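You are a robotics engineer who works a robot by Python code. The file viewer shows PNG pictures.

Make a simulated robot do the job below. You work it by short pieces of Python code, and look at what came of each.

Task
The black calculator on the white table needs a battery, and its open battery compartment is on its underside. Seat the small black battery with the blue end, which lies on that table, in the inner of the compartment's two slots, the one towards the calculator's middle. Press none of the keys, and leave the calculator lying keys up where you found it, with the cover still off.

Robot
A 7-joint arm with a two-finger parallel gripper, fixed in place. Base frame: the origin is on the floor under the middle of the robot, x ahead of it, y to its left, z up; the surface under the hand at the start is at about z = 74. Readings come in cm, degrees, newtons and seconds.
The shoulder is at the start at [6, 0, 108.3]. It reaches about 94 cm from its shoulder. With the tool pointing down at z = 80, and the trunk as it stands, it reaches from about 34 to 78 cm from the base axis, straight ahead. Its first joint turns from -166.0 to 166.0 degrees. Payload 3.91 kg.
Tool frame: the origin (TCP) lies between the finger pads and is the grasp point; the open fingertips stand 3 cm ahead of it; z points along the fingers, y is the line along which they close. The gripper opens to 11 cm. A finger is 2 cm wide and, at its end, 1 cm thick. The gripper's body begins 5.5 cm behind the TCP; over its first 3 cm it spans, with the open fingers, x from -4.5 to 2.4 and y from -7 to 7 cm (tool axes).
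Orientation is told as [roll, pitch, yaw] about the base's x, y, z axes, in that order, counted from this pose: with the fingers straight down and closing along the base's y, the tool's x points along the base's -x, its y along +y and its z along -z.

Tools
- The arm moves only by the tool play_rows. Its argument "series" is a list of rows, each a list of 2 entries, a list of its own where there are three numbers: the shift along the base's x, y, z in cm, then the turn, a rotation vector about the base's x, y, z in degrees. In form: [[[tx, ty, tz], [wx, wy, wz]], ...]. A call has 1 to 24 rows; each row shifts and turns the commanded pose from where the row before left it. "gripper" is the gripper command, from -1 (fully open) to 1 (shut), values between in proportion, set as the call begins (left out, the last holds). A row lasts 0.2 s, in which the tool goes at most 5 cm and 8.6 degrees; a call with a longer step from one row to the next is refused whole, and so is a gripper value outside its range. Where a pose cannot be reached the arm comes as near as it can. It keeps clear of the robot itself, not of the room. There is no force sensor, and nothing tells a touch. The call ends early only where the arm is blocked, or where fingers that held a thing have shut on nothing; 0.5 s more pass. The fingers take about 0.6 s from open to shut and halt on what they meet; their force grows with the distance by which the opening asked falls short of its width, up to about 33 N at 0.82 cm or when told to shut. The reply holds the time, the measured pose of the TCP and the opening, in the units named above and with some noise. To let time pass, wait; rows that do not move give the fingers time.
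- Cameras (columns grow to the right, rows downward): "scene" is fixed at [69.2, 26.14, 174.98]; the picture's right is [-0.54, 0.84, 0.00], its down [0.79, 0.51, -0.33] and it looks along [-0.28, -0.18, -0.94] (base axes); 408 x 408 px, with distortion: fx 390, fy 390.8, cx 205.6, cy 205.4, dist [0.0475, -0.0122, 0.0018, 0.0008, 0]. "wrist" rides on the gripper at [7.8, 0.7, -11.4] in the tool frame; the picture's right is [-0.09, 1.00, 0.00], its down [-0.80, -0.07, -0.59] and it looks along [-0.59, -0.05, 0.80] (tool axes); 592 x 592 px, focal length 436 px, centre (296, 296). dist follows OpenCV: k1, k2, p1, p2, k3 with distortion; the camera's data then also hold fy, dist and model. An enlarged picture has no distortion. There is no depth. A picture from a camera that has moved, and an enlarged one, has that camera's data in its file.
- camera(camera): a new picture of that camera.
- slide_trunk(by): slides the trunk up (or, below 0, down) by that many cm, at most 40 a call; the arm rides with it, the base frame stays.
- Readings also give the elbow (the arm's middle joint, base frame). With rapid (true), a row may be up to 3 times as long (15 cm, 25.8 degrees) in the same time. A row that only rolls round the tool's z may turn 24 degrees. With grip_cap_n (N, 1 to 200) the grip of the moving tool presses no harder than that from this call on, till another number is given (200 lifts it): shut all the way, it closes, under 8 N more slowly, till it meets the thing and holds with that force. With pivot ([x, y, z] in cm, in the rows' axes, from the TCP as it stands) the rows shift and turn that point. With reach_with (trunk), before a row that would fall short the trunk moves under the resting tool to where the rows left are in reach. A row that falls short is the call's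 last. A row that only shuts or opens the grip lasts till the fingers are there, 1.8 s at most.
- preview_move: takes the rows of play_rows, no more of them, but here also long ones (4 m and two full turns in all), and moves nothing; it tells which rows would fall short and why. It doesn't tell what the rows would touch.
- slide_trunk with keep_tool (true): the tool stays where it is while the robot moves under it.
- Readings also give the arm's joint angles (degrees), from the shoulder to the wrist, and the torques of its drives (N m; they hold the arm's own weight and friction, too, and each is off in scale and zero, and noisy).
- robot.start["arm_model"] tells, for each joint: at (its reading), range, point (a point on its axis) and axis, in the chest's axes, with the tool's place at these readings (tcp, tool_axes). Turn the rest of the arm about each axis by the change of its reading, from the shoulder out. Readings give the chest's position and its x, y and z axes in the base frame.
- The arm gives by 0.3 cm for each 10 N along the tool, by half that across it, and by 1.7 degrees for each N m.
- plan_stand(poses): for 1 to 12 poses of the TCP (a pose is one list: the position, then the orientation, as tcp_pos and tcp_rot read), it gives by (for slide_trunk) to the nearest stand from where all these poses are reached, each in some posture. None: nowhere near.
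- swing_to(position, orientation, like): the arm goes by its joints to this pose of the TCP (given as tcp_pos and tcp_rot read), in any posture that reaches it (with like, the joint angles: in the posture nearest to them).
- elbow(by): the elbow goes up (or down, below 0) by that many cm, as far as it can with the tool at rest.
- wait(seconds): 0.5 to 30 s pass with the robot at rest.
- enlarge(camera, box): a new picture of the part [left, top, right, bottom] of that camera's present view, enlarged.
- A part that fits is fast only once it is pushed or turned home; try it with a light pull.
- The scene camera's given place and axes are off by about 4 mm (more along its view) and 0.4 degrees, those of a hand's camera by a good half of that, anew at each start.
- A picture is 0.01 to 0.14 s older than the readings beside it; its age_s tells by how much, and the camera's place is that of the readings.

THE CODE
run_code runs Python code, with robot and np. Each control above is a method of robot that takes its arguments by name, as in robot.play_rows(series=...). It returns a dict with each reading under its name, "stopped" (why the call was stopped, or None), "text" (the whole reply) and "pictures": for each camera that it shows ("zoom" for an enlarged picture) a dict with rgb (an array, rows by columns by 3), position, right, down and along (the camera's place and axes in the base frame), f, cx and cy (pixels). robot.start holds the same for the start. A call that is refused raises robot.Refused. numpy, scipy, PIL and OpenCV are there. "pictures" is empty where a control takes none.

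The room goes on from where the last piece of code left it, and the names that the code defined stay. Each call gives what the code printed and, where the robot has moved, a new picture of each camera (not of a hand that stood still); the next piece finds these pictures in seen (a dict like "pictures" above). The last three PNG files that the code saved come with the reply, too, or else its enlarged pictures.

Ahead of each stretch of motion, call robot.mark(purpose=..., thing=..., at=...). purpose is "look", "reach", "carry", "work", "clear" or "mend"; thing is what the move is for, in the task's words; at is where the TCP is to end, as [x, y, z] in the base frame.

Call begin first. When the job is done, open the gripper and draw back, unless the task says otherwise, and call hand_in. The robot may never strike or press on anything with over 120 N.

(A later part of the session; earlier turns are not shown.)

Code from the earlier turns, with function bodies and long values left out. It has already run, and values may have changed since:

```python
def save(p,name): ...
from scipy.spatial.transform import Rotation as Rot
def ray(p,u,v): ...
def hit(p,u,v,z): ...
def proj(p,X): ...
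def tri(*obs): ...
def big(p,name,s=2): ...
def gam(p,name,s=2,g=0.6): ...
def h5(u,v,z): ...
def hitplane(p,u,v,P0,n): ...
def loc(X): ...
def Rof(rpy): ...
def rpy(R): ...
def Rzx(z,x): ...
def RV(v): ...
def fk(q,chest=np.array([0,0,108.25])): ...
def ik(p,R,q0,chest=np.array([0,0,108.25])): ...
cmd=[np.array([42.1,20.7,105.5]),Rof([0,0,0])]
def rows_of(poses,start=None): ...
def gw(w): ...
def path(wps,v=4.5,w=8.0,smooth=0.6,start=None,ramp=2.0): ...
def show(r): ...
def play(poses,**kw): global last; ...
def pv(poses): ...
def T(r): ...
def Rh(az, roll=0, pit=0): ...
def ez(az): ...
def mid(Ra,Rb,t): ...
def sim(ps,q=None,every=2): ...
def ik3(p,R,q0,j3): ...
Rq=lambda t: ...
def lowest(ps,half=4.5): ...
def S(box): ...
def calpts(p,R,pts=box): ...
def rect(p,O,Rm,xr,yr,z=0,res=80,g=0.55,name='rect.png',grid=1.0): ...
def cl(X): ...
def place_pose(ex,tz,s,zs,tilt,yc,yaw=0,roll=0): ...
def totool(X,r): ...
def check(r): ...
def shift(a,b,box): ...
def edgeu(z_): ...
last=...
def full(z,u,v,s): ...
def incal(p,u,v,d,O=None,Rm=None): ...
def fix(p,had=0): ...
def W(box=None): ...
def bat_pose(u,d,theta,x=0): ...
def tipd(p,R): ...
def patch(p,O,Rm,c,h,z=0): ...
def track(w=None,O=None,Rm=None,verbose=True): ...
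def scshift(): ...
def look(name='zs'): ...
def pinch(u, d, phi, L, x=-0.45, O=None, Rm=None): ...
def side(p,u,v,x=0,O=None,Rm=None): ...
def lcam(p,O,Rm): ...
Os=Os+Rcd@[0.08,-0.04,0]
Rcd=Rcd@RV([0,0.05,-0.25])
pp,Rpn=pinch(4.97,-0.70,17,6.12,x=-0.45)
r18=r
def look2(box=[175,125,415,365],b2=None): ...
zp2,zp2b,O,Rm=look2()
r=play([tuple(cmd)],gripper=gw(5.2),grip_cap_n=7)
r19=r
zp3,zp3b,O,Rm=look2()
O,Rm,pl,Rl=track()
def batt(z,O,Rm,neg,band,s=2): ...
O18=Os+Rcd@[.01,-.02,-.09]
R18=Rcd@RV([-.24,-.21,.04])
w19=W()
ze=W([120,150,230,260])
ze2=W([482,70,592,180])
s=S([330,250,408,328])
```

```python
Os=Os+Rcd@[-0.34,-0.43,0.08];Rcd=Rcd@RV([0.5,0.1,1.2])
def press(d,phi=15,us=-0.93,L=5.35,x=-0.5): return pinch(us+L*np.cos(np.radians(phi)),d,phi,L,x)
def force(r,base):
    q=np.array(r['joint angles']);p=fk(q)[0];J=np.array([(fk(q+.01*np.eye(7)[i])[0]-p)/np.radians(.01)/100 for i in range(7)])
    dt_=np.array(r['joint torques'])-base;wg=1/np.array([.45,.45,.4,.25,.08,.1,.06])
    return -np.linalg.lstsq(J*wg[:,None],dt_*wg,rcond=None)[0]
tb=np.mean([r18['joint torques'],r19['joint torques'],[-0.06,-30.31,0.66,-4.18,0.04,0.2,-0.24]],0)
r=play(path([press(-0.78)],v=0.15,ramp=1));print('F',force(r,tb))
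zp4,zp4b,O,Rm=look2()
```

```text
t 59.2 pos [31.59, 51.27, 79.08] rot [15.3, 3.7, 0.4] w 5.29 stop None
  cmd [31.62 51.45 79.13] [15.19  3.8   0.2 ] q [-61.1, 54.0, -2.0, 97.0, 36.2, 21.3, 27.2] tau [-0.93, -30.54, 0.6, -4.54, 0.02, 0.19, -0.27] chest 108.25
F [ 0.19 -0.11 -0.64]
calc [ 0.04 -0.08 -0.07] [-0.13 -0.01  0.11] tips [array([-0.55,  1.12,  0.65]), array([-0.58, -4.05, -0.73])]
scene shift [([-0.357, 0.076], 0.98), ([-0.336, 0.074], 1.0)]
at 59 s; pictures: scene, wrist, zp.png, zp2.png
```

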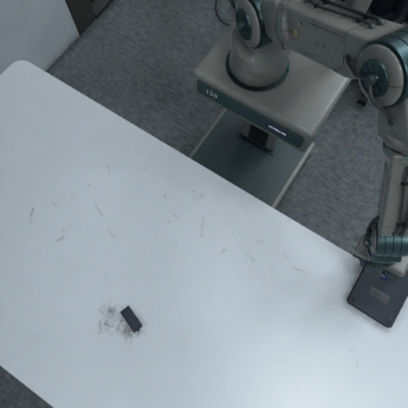

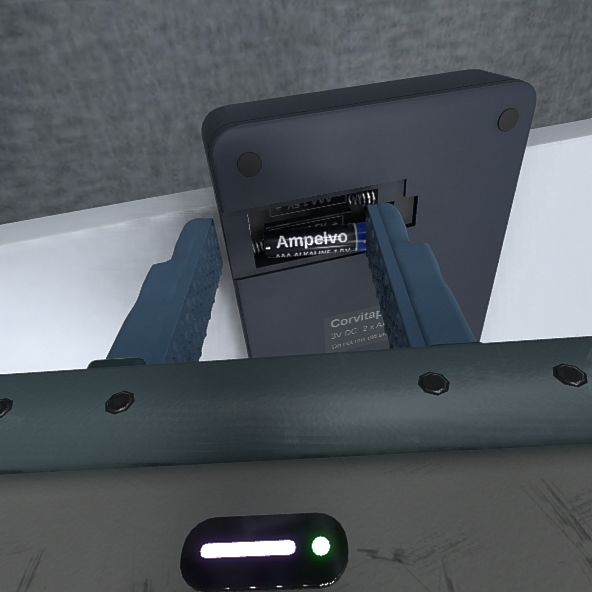

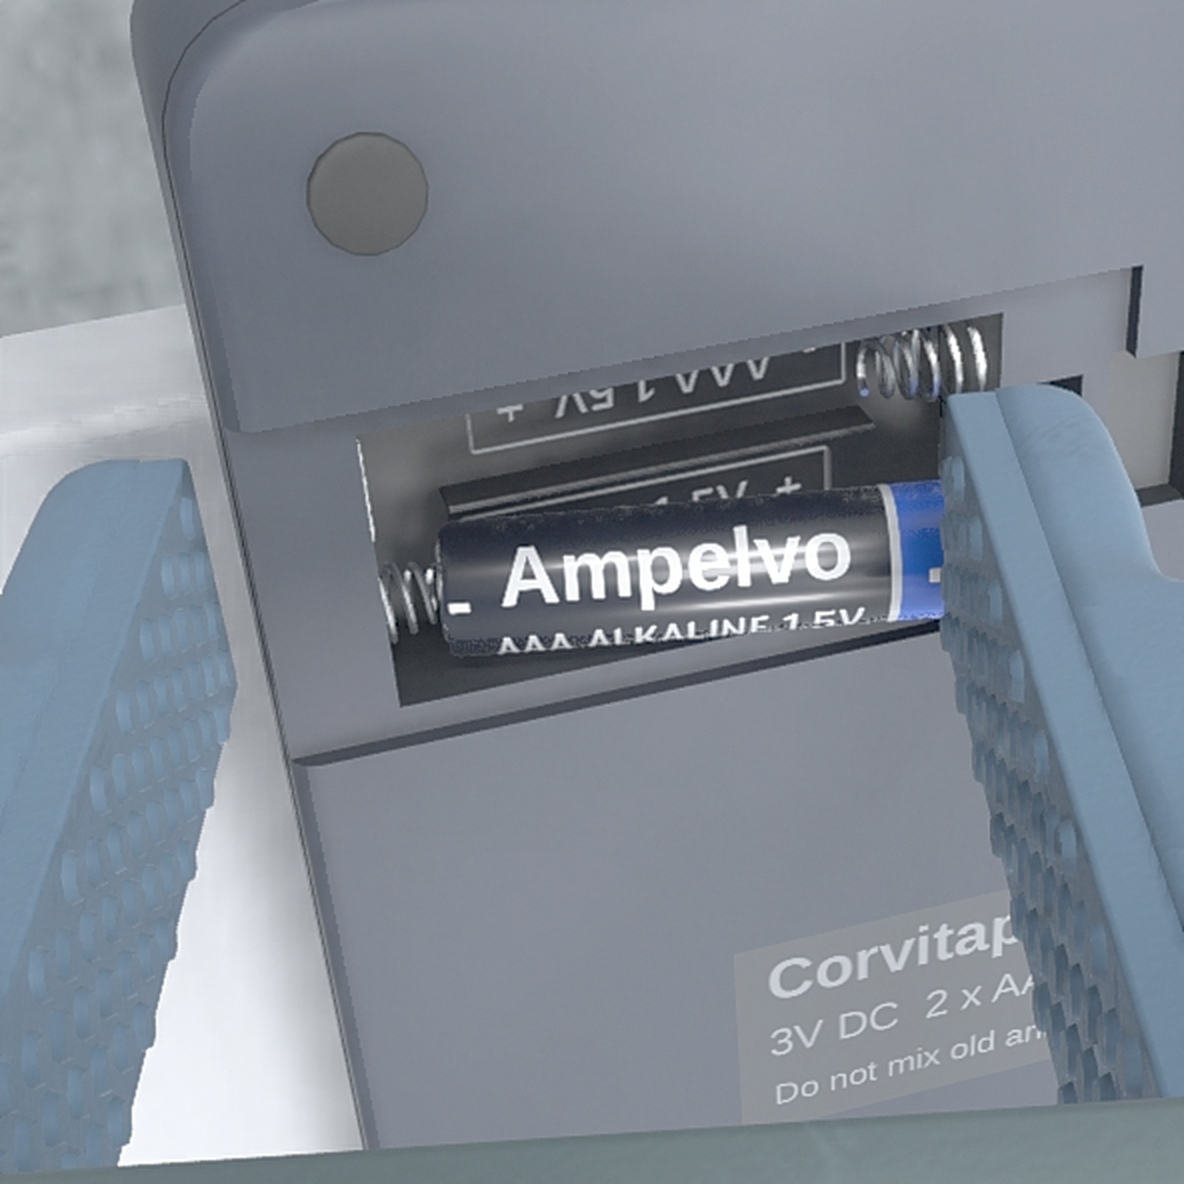

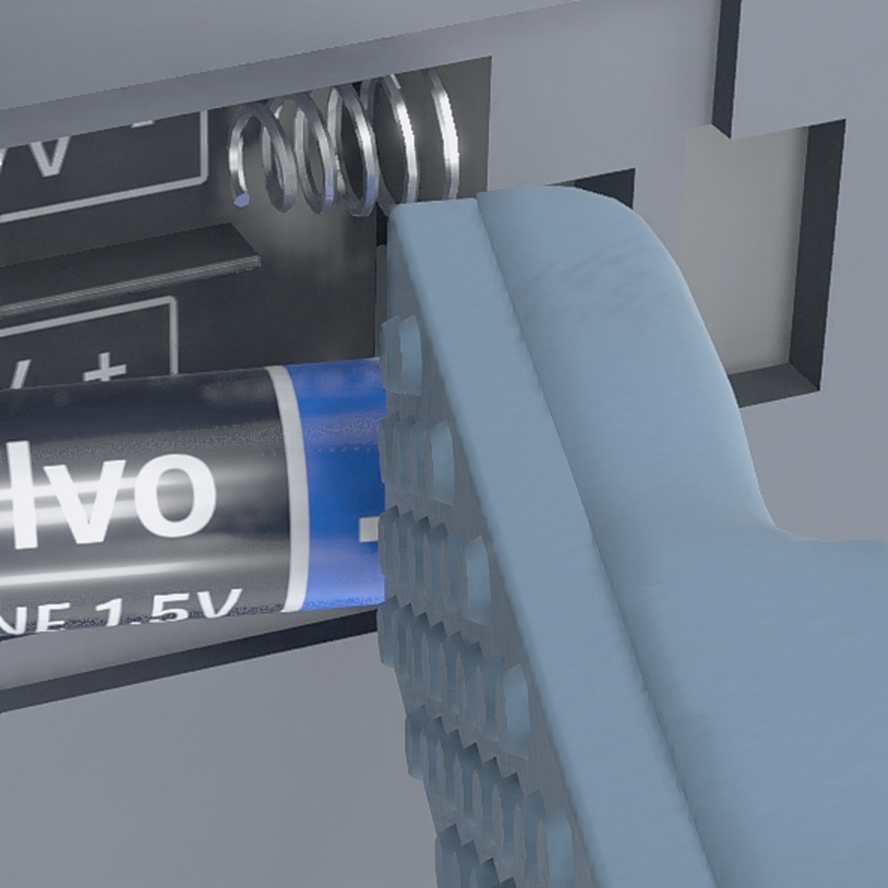

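```python
tb=(3*tb+np.array(r['joint torques']))/4
r=play(path([press(-0.72,us=-0.8),press(-0.47,us=-0.8,x=-0.47)],v=0.1,ramp=1,smooth=0));print('F',force(r,tb))
zp5,zp5b,O,Rm=look2()
```

```text
t 60.4 pos [31.52, 51.57, 78.82] rot [15.3, 3.7, 0.4] w 5.29 stop None
  cmd [31.63 51.59 78.82] [15.19  3.8   0.2 ] q [-61.3, 54.4, -2.1, 96.5, 36.1, 21.5, 27.4] tau [0.69, -29.34, 1.29, -4.17, 0.16, -0.05, -0.33] chest 108.25
F [-0.64 -1.08  2.47]
calc [ 0.1  -0.1   0.01] [-0.11  0.05  0.14] tips [array([-0.51,  0.95,  0.82]), array([-0.55, -4.21, -0.57])]
scene shift [([-0.366, 0.12], 0.99), ([-0.344, 0.119], 0.99)]
at 60 s; pictures: scene, wrist, zp.png, zp2.png
```

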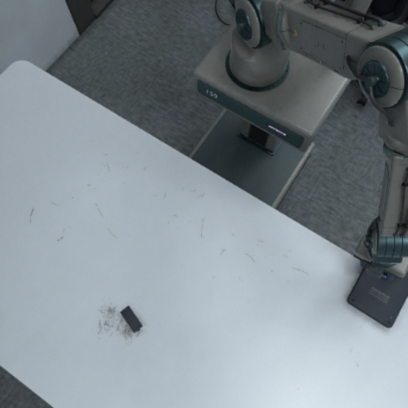

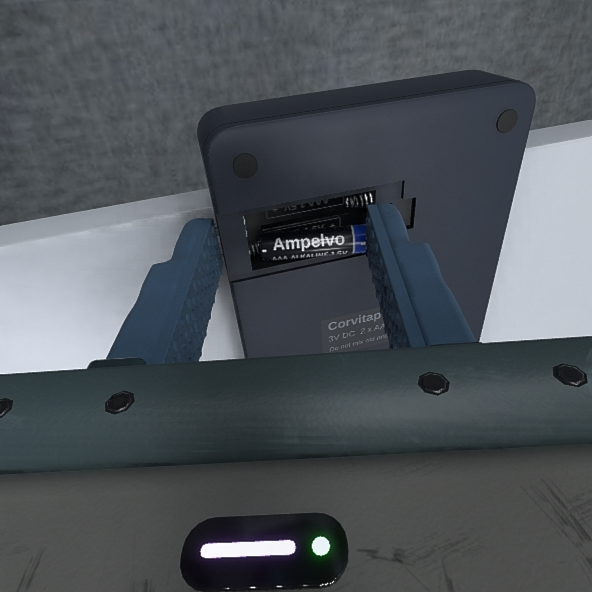

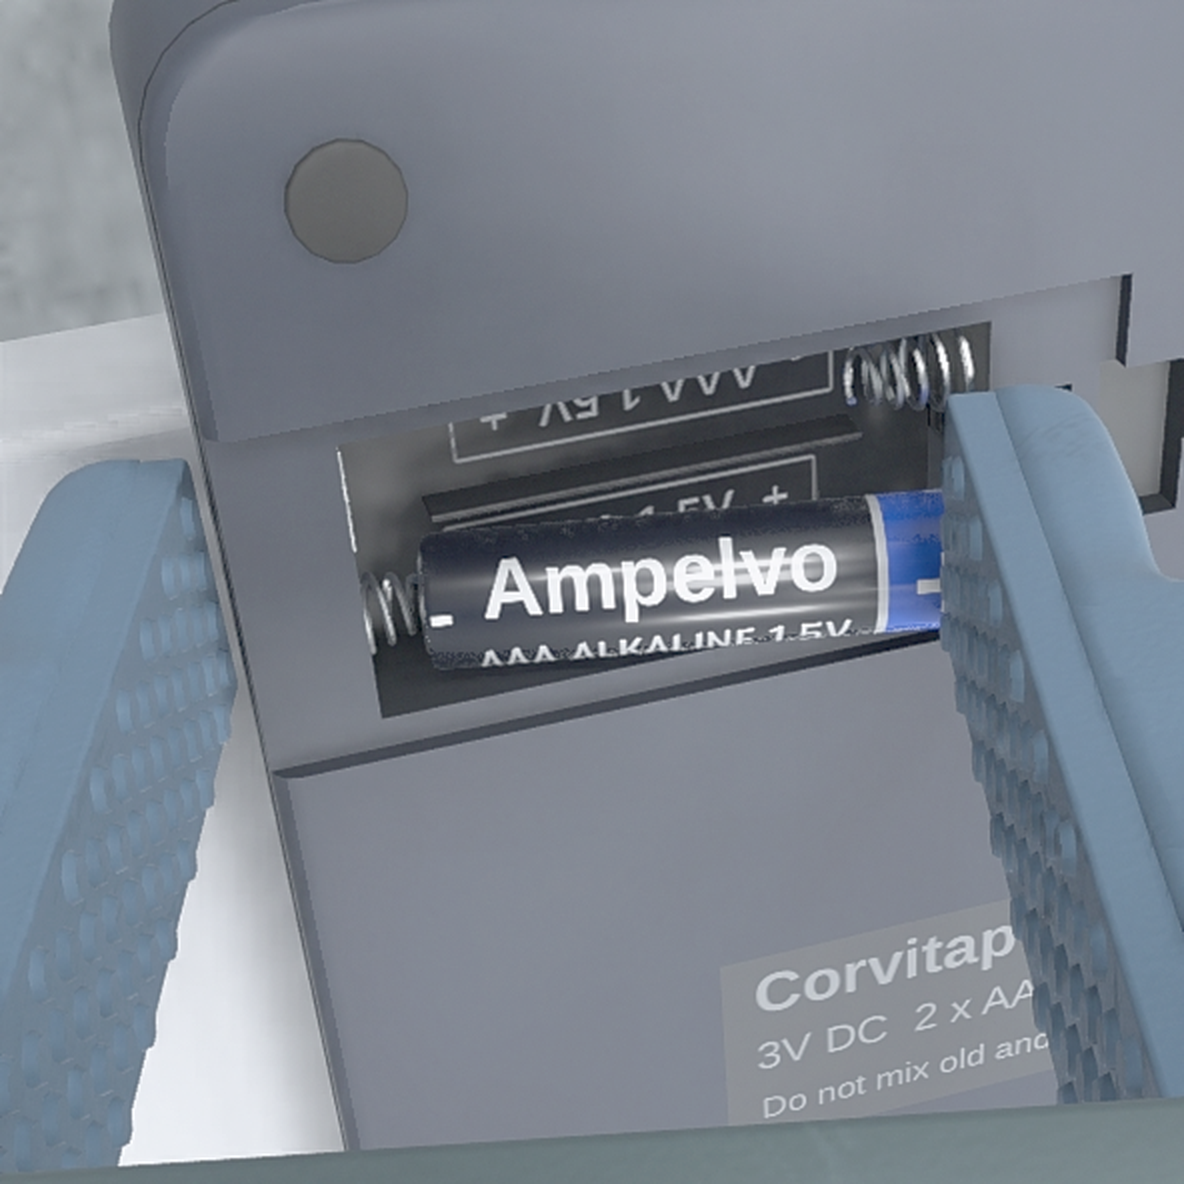

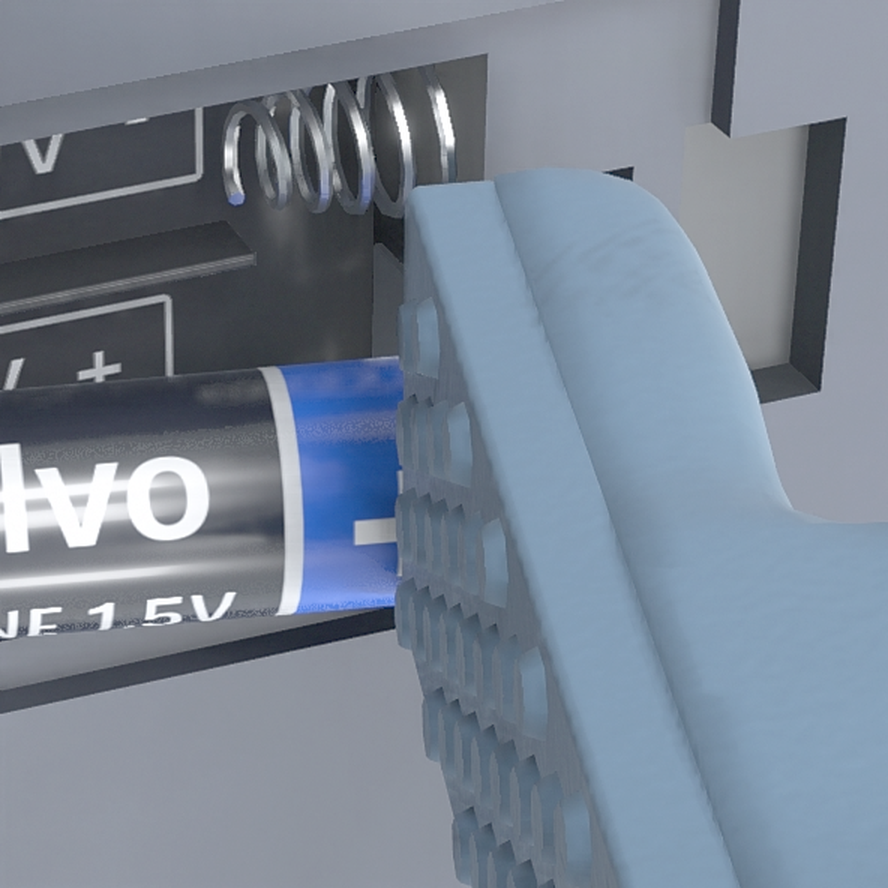

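```python
r=play(path([press(-0.36,us=-0.82,x=-0.47)],v=0.1,ramp=1,smooth=0));print('F',force(r,tb))
zp6,zp6b,O,Rm=look2()
```

```text
t 61.2 pos [31.46, 51.47, 78.78] rot [15.4, 3.7, 0.4] w 5.27 stop None
  cmd [31.62 51.57 78.71] [15.19  3.8   0.2 ] q [-61.0, 54.5, -1.9, 96.5, 36.2, 21.2, 27.1] tau [0.63, -27.73, 1.06, -3.84, 0.07, -0.04, -0.35] chest 108.25
F [-0.89 -1.35  5.2 ]
calc [ 0.03 -0.07  0.09] [-0.3  -0.09  0.16] tips [array([-0.44,  0.97,  0.91]), array([-0.48, -4.17, -0.49])]
scene shift [([-0.362, 0.127], 0.98), ([-0.346, 0.123], 0.98)]
at 61 s; pictures: scene, wrist, zp.png, zp2.png
```

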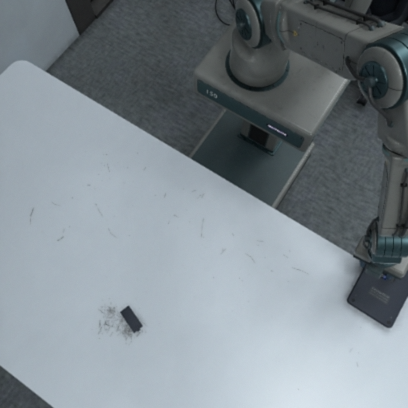

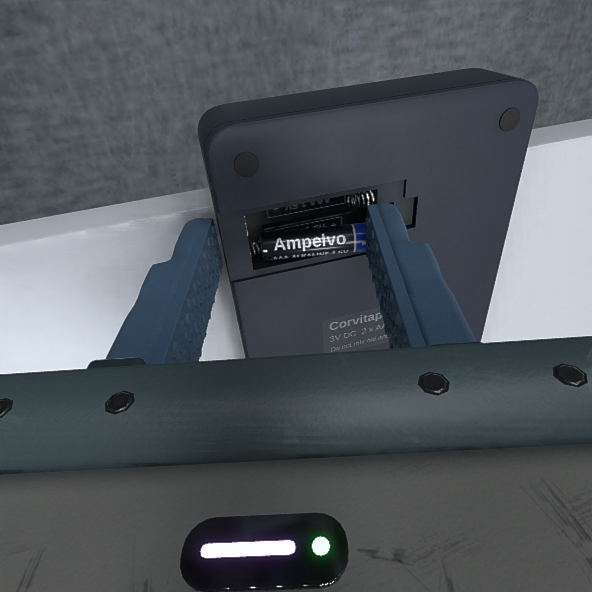

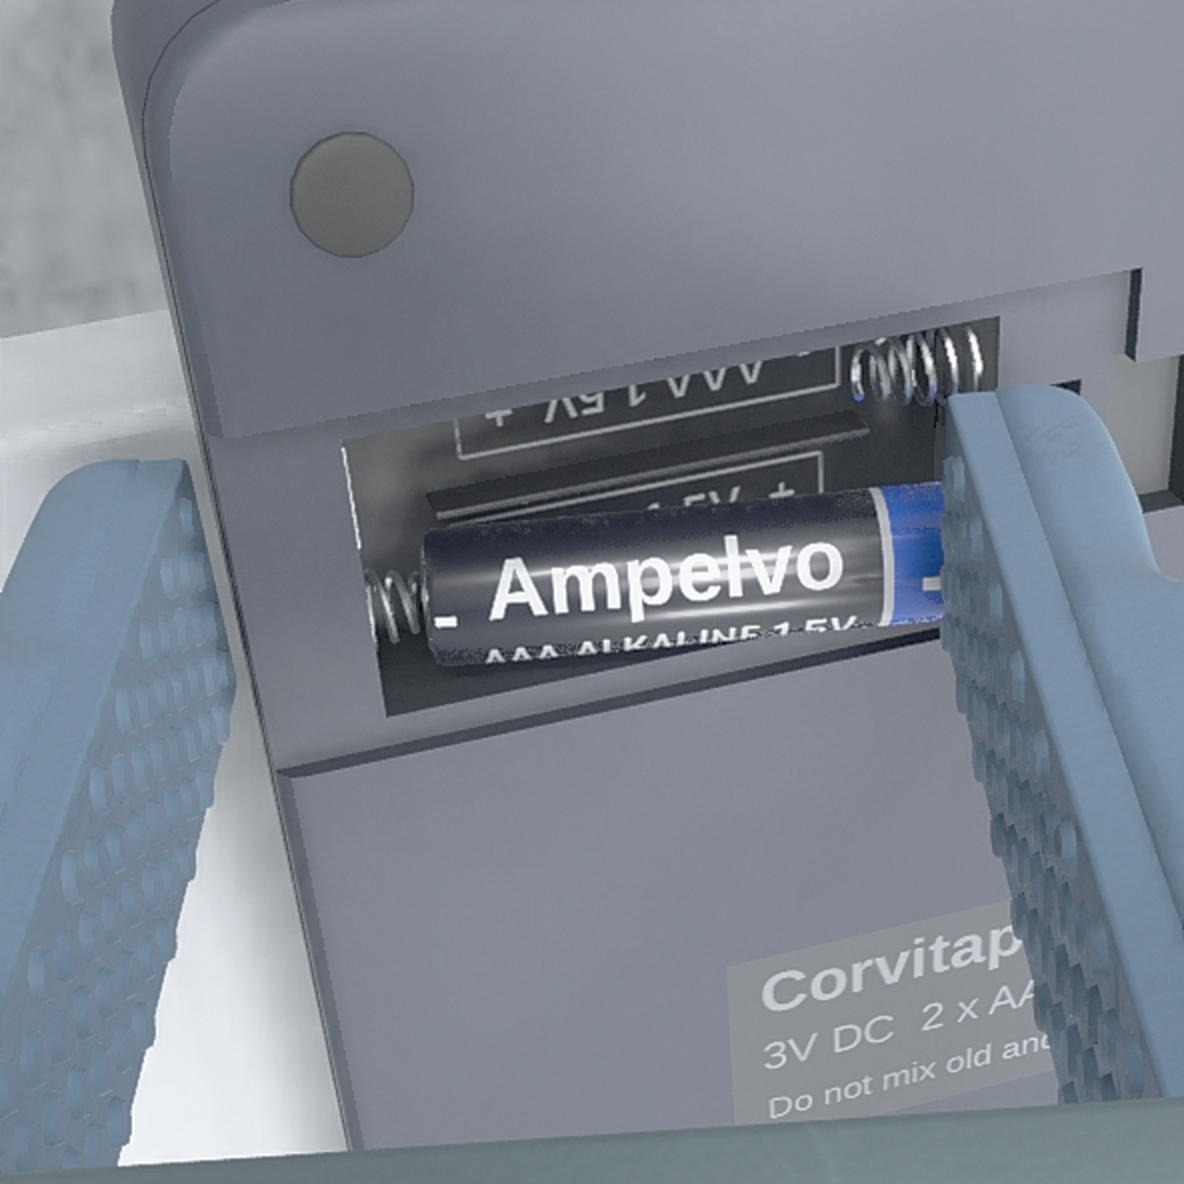

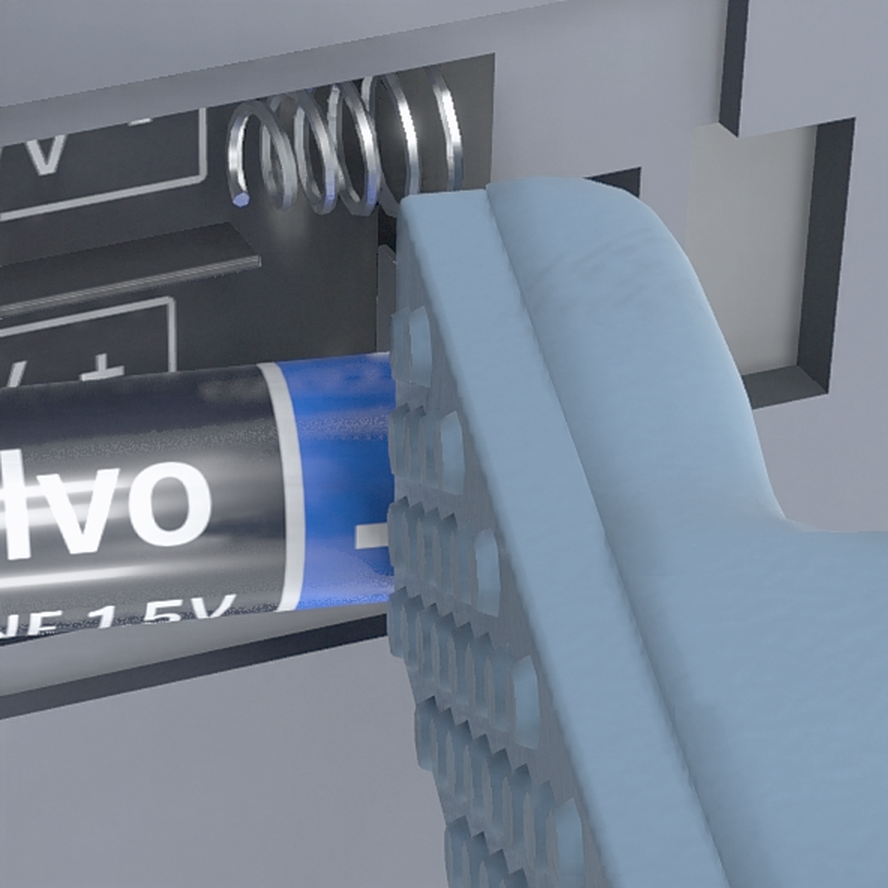

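```python
batt(zp6,O,Rm,(432,600),(879,559))
r=play([press(-0.30,us=-0.83,x=-0.5,L=5.05)],gripper=gw(4.9),grip_cap_n=7);print('F',force(r,tb))
zp7,zp7b,O,Rm=look2()
```

```text
neg [-0.   -0.55  0.76] band [-0.   -3.9  -0.01] tilt 13.0 plus face [-0.   -4.74 -0.21]
neg [ 0.05 -0.56  0.85] band [ 0.05 -3.93  0.07] tilt 13.0 plus face [ 0.05 -4.75 -0.12]
t 61.8 pos [31.69, 51.4, 78.59] rot [15.5, 3.7, -0.1] w 4.9 stop None
  cmd [31.59 51.41 78.69] [15.19  3.8   0.2 ] q [-60.9, 54.5, -1.7, 96.9, 36.5, 20.7, 27.2] tau [0.22, -29.01, 0.23, -4.04, 0.0, 0.22, -0.22] chest 108.25
F [-0.48  0.45  1.74]
calc [-0.05 -0.22 -0.01] [-0.08  0.15  0.2 ] tips [array([-0.43,  1.  ,  0.95]), array([-0.42, -3.79, -0.34])]
scene shift [([-0.426, 0.212], 0.99), ([-0.402, 0.213], 0.99)]
at 62 s; pictures: scene, wrist, zp.png, zp2.png
```

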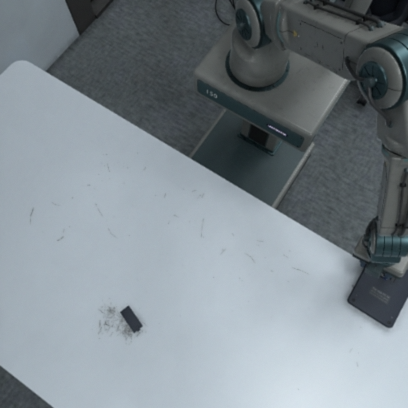

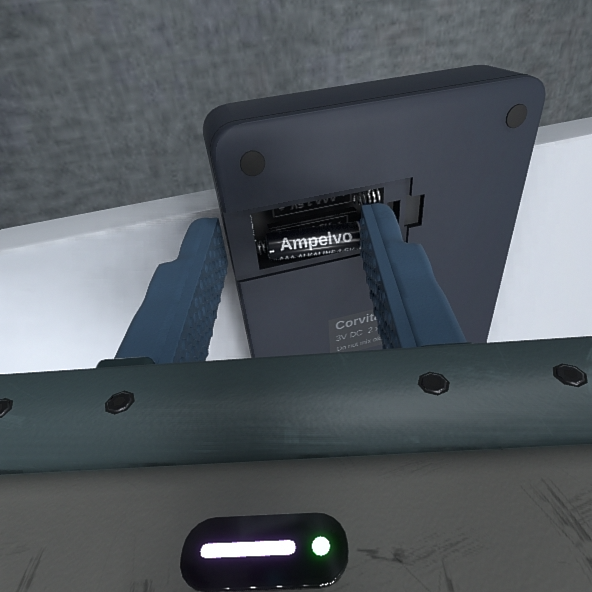

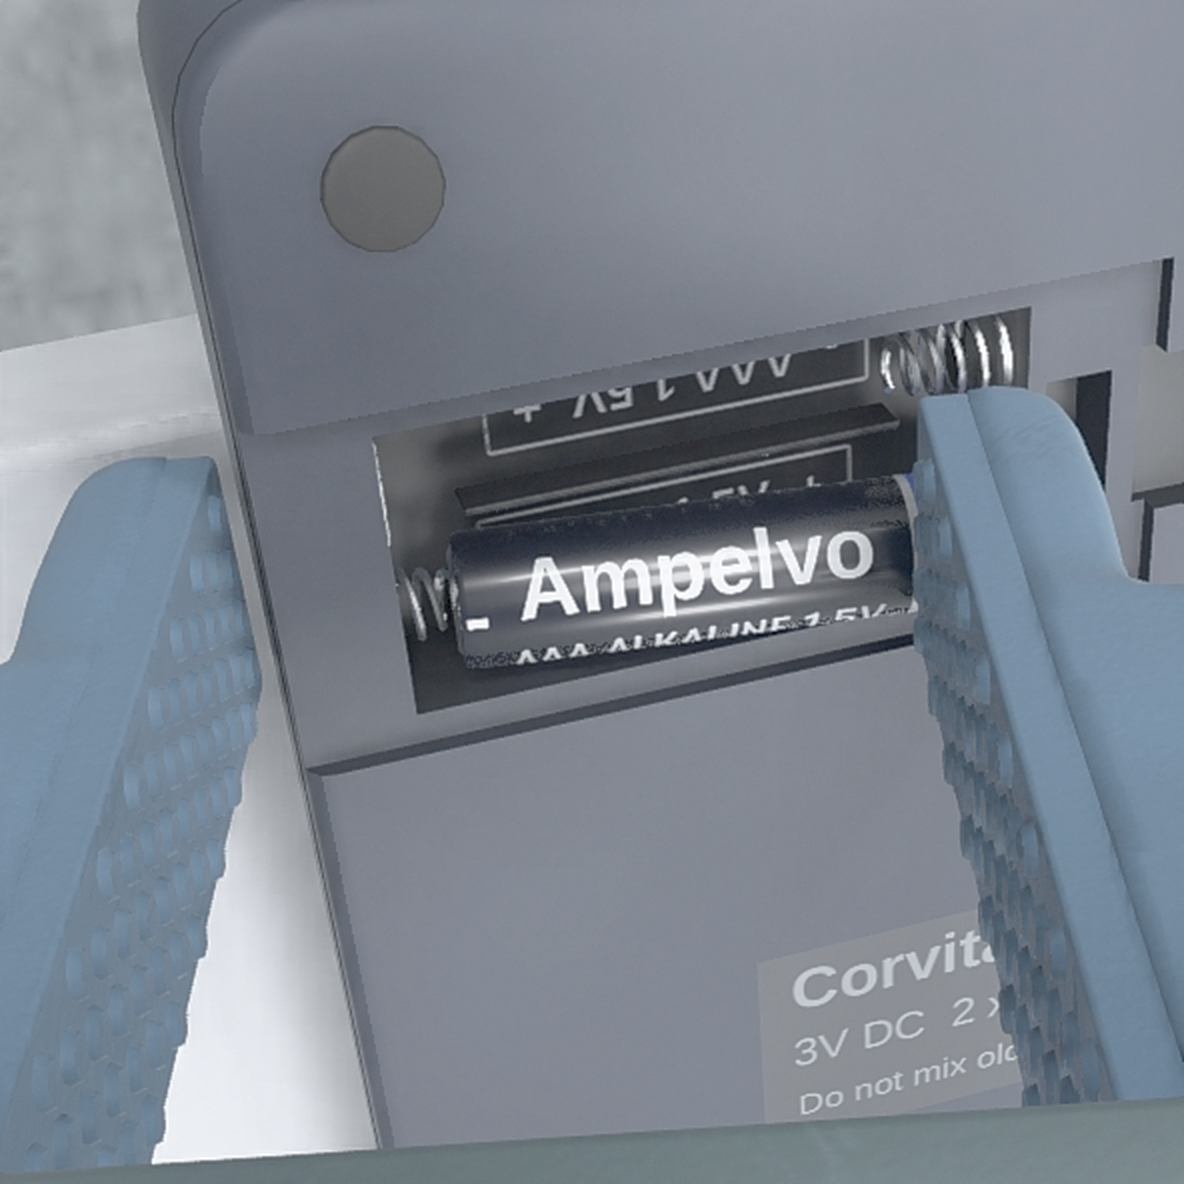

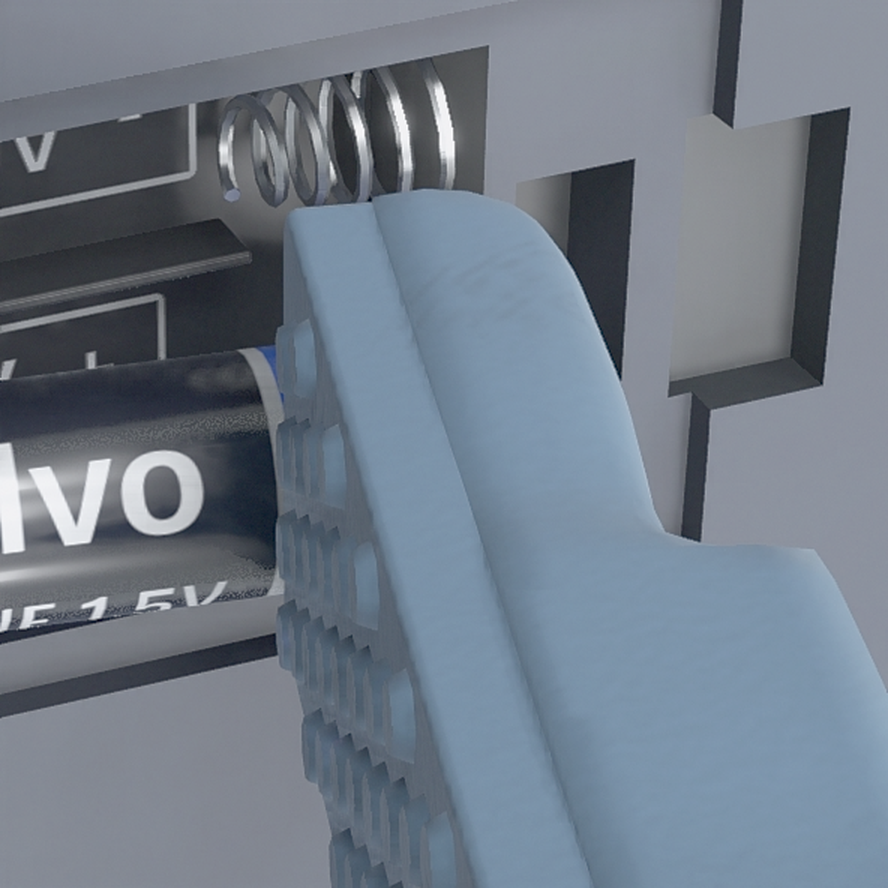

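```python
for d in (-0.14,0.02,0.18):
    r=play([press(d,us=-0.83,x=-0.5,L=5.05)]);F_=force(r,tb);print('F',F_)
    O,Rm,pl,Rl=track(verbose=False);print('tip',pl+Rl@[0,2.48,3]);scshift()
    if F_[2]>5.5: break
zp8,zp8b,O,Rm=look2()
```

```text
t 62.2 pos [31.52, 51.4, 78.73] rot [15.5, 3.7, -0.1] w 4.9 stop None
  cmd [31.58 51.41 78.53] [15.19  3.8   0.2 ] q [-60.9, 54.5, -1.6, 97.0, 36.5, 20.5, 27.2] tau [0.53, -28.54, 1.17, -3.27, 0.14, 0.14, -0.34] chest 108.25
F [-0.06 -0.04  3.42]
tip [-0.45 -3.78 -0.28]
scene shift [([-0.447, 0.201], 0.98), ([-0.429, 0.207], 1.0)]
t 62.7 pos [31.54, 51.47, 78.45] rot [15.5, 3.7, -0.1] w 4.89 stop None
  cmd [31.57 51.41 78.37] [15.19  3.8   0.2 ] q [-60.8, 54.7, -1.5, 96.9, 36.6, 20.4, 27.1] tau [0.46, -29.06, 0.8, -3.73, 0.08, 0.09, -0.34] chest 108.25
F [-0.46  0.01  2.41]
tip [-0.44 -3.81 -0.08]
scene shift [([-0.461, 0.198], 0.99), ([-0.441, 0.198], 0.99)]
t 63.1 pos [31.58, 51.38, 78.26] rot [15.4, 3.7, -0.1] w 4.89 stop None
  cmd [31.56 51.41 78.21] [15.19  3.8   0.2 ] q [-60.7, 55.0, -1.4, 96.7, 36.6, 20.2, 27.0] tau [-0.59, -29.53, 0.94, -4.23, 0.17, -0.03, -0.28] chest 108.25
F [-0.26 -1.44  2.38]
tip [-0.4  -3.78  0.11]
scene shift [([-0.461, 0.197], 0.99), ([-0.442, 0.197], 0.99)]
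calc [-0.09 -0.18  0.09] [-0.13  0.23  0.13] tips [array([-0.42,  1.  ,  1.41]), array([-0.4 , -3.78,  0.11])]
scene shift [([-0.462, 0.196], 0.99), ([-0.443, 0.196], 0.99)]
at 63 s; pictures: scene, wrist, zp.png, zp2.png
```

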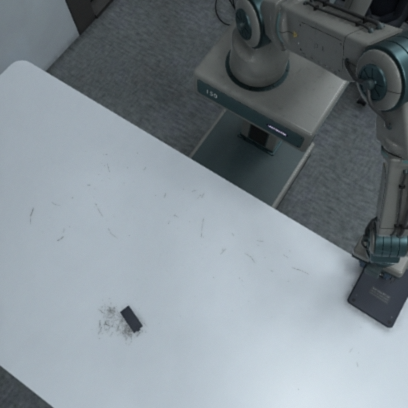

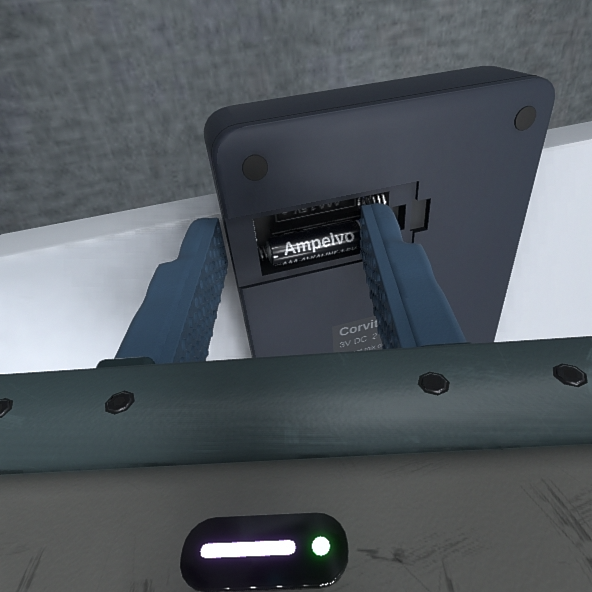

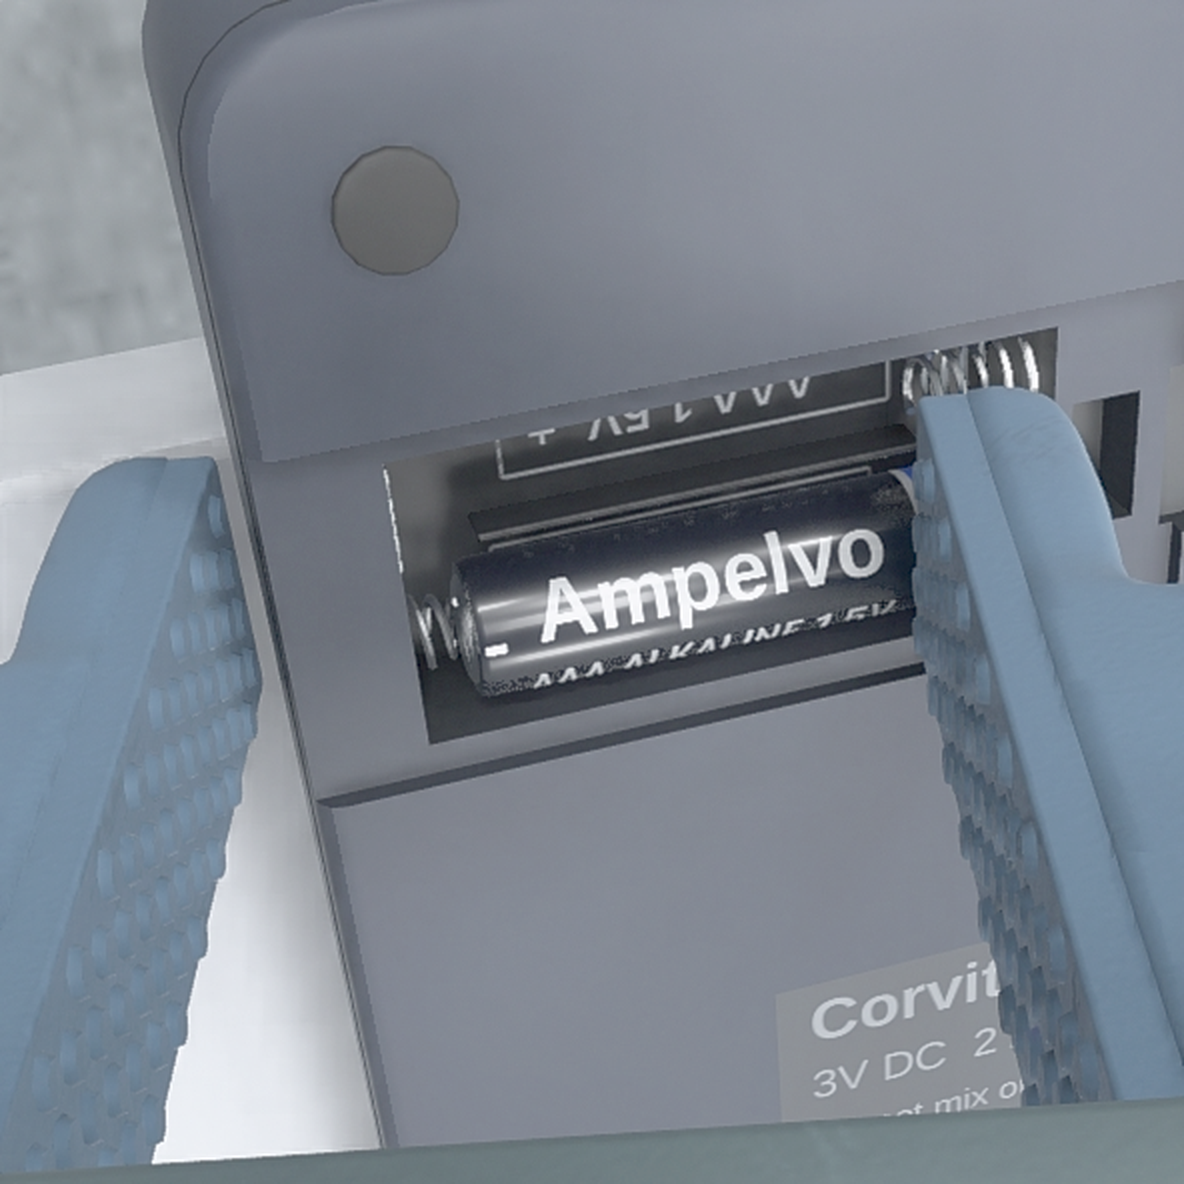

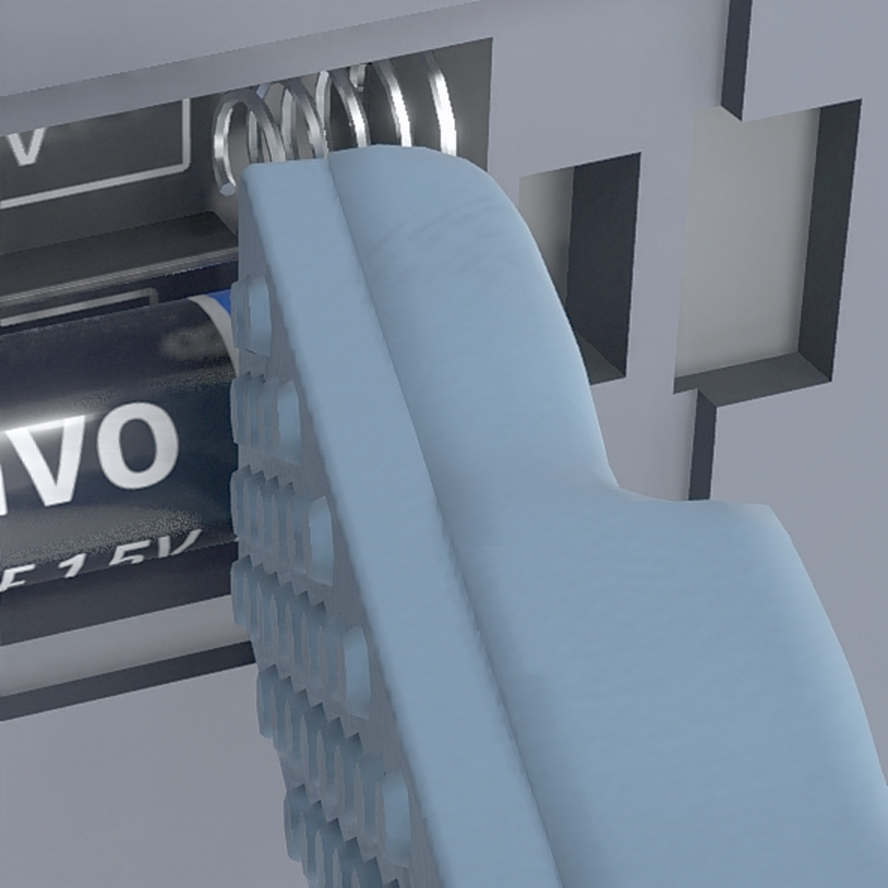

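```python
batt(zp8,O,Rm,(468,627),(916,541))
r=play([press(0.05,us=-0.83,x=-0.52,L=5.05),press(0.05,us=-0.83,x=-0.66,L=5.05),press(0.2,us=-0.83,x=-0.66,L=5.05),press(0.33,us=-0.83,x=-0.66,L=5.05)]);print('F',force(r,tb))
zp9,zp9b,O,Rm=look2()
```

```text
neg [-0.   -0.49  0.73] band [-0.   -3.99  0.56] tilt 2.8 plus face [-0.   -4.79  0.52]
neg [ 0.05 -0.51  0.82] band [ 0.05 -4.03  0.64] tilt 2.8 plus face [ 0.05 -4.8   0.6 ]
t 64.3 pos [31.46, 51.32, 78.1] rot [15.5, 3.7, -0.1] w 4.89 stop None
  cmd [31.39 51.41 78.07] [15.19  3.8   0.2 ] q [-60.7, 55.1, -1.3, 96.9, 36.6, 20.0, 27.0] tau [0.0, -29.73, 1.7, -3.47, 0.16, 0.1, -0.33] chest 108.25
F [ 0.41 -0.27  1.76]
calc [-0.06 -0.14  0.08] [0.   0.17 0.07] tips [array([-0.52,  1.03,  1.5 ]), array([-0.5 , -3.75,  0.21])]
scene shift [([-0.481, 0.204], 0.98), ([-0.46, 0.204], 0.99)]
at 64 s; pictures: scene, wrist, zp.png, zp2.png
```

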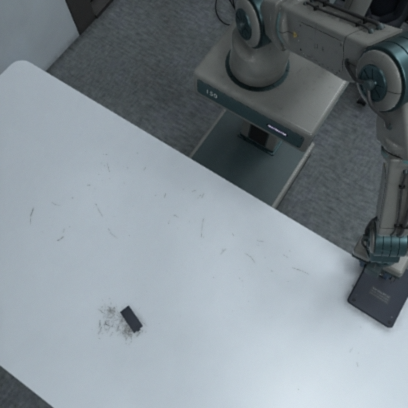

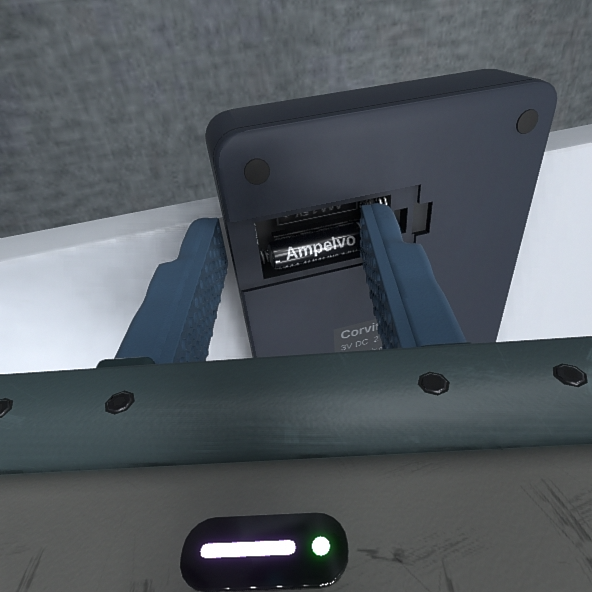

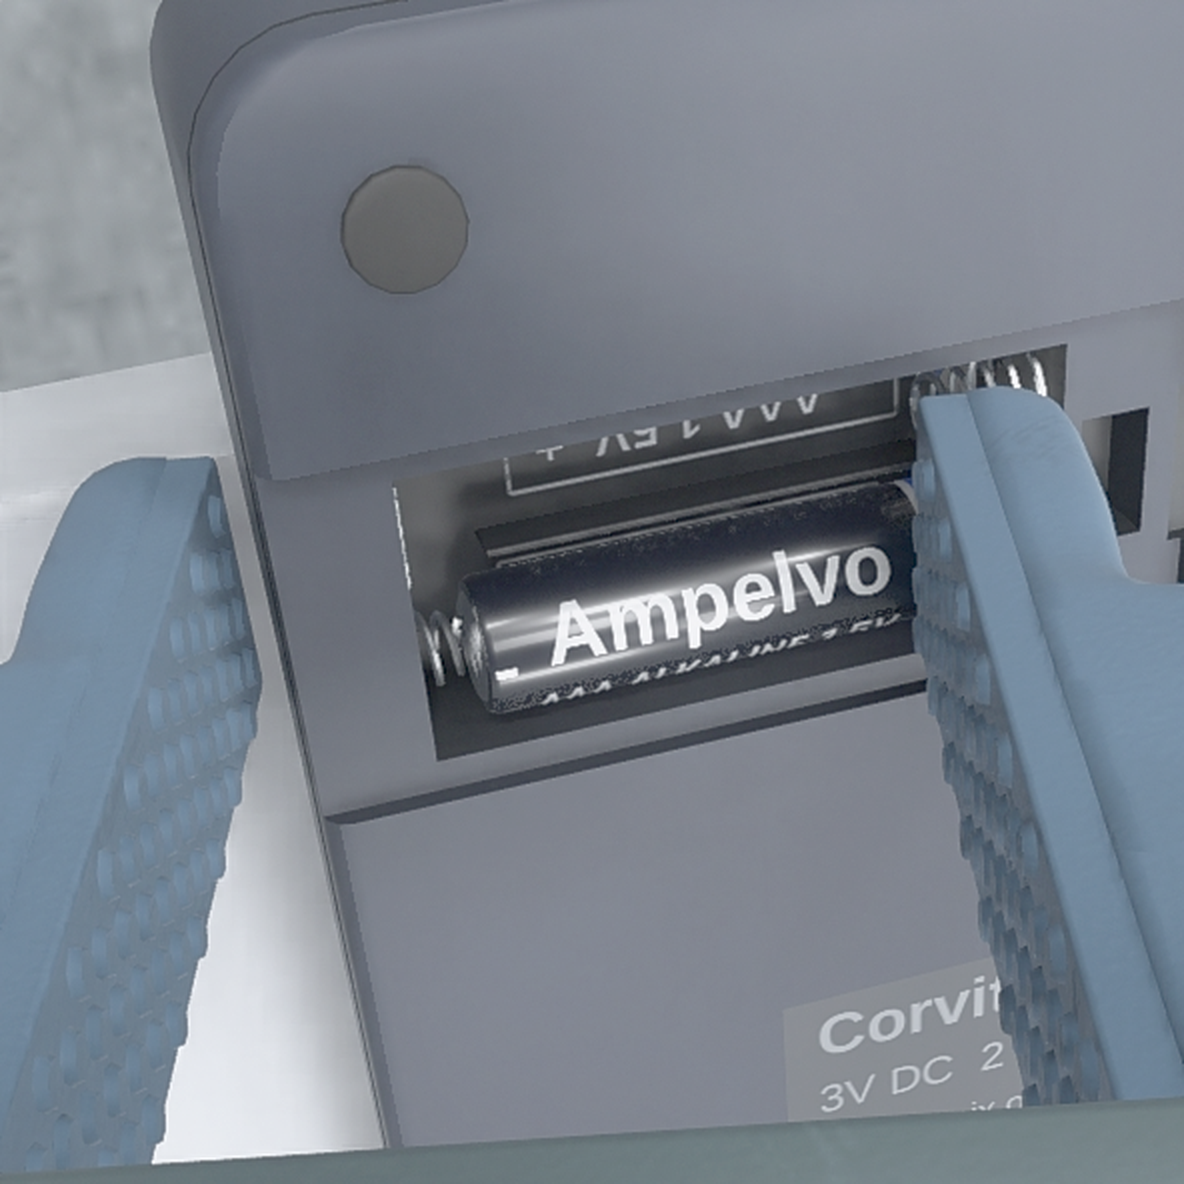

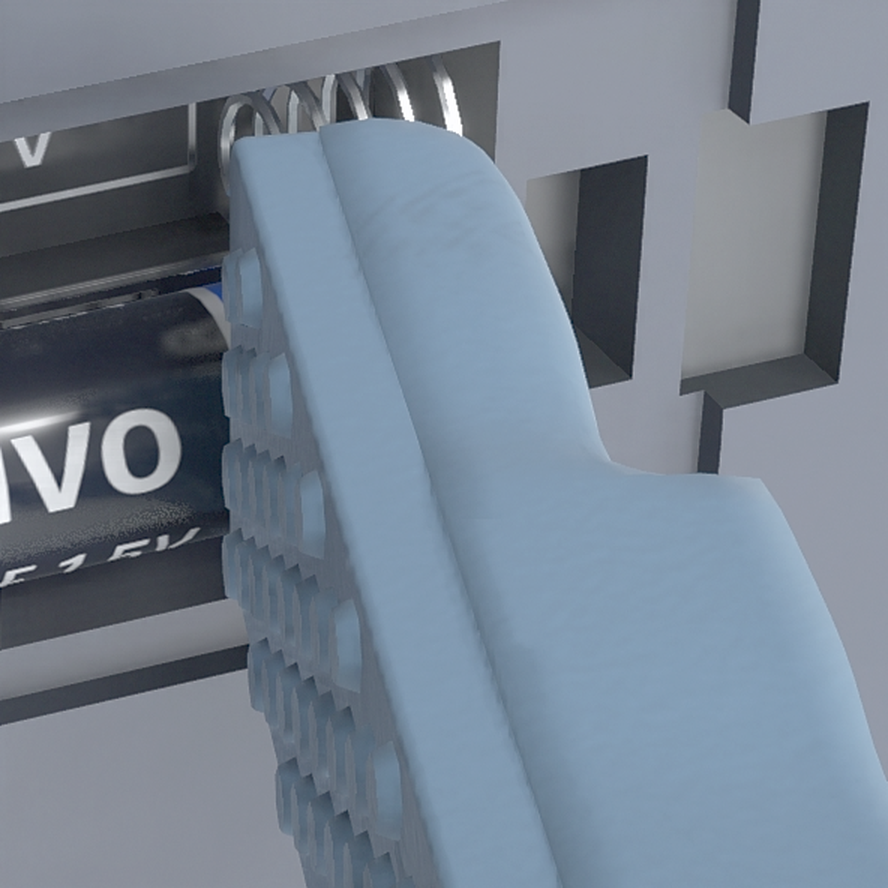

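```python
for d in (0.45,0.53,0.60):
    r=play([press(d,us=-0.83,x=-0.66,L=5.05)]);F_=force(r,tb);print('F',F_)
    O,Rm,pl,Rl=track(verbose=False);print('tip',pl+Rl@[0,2.48,3]);scshift()
    if F_[2]>4.0: break
zp10,zp10b,O,Rm=look2()
```

```text
t 64.8 pos [31.45, 51.32, 78.07] rot [15.5, 3.7, -0.1] w 4.89 stop None
  cmd [31.38 51.41 77.95] [15.19  3.8   0.2 ] q [-60.7, 55.1, -1.2, 96.9, 36.6, 19.9, 26.9] tau [0.29, -27.84, 1.29, -3.8, 0.1, 0.04, -0.35] chest 108.25
F [-0.38 -1.41  5.  ]
tip [-0.5  -3.76  0.23]
scene shift [([-0.492, 0.214], 0.98), ([-0.475, 0.207], 0.99)]
calc [-0.08 -0.15  0.08] [-0.05  0.17  0.1 ] tips [array([-0.51,  1.02,  1.53]), array([-0.5 , -3.75,  0.23])]
scene shift [([-0.492, 0.213], 0.98), ([-0.475, 0.207], 0.99)]
at 65 s; pictures: scene, wrist, zp.png, zp2.png
```

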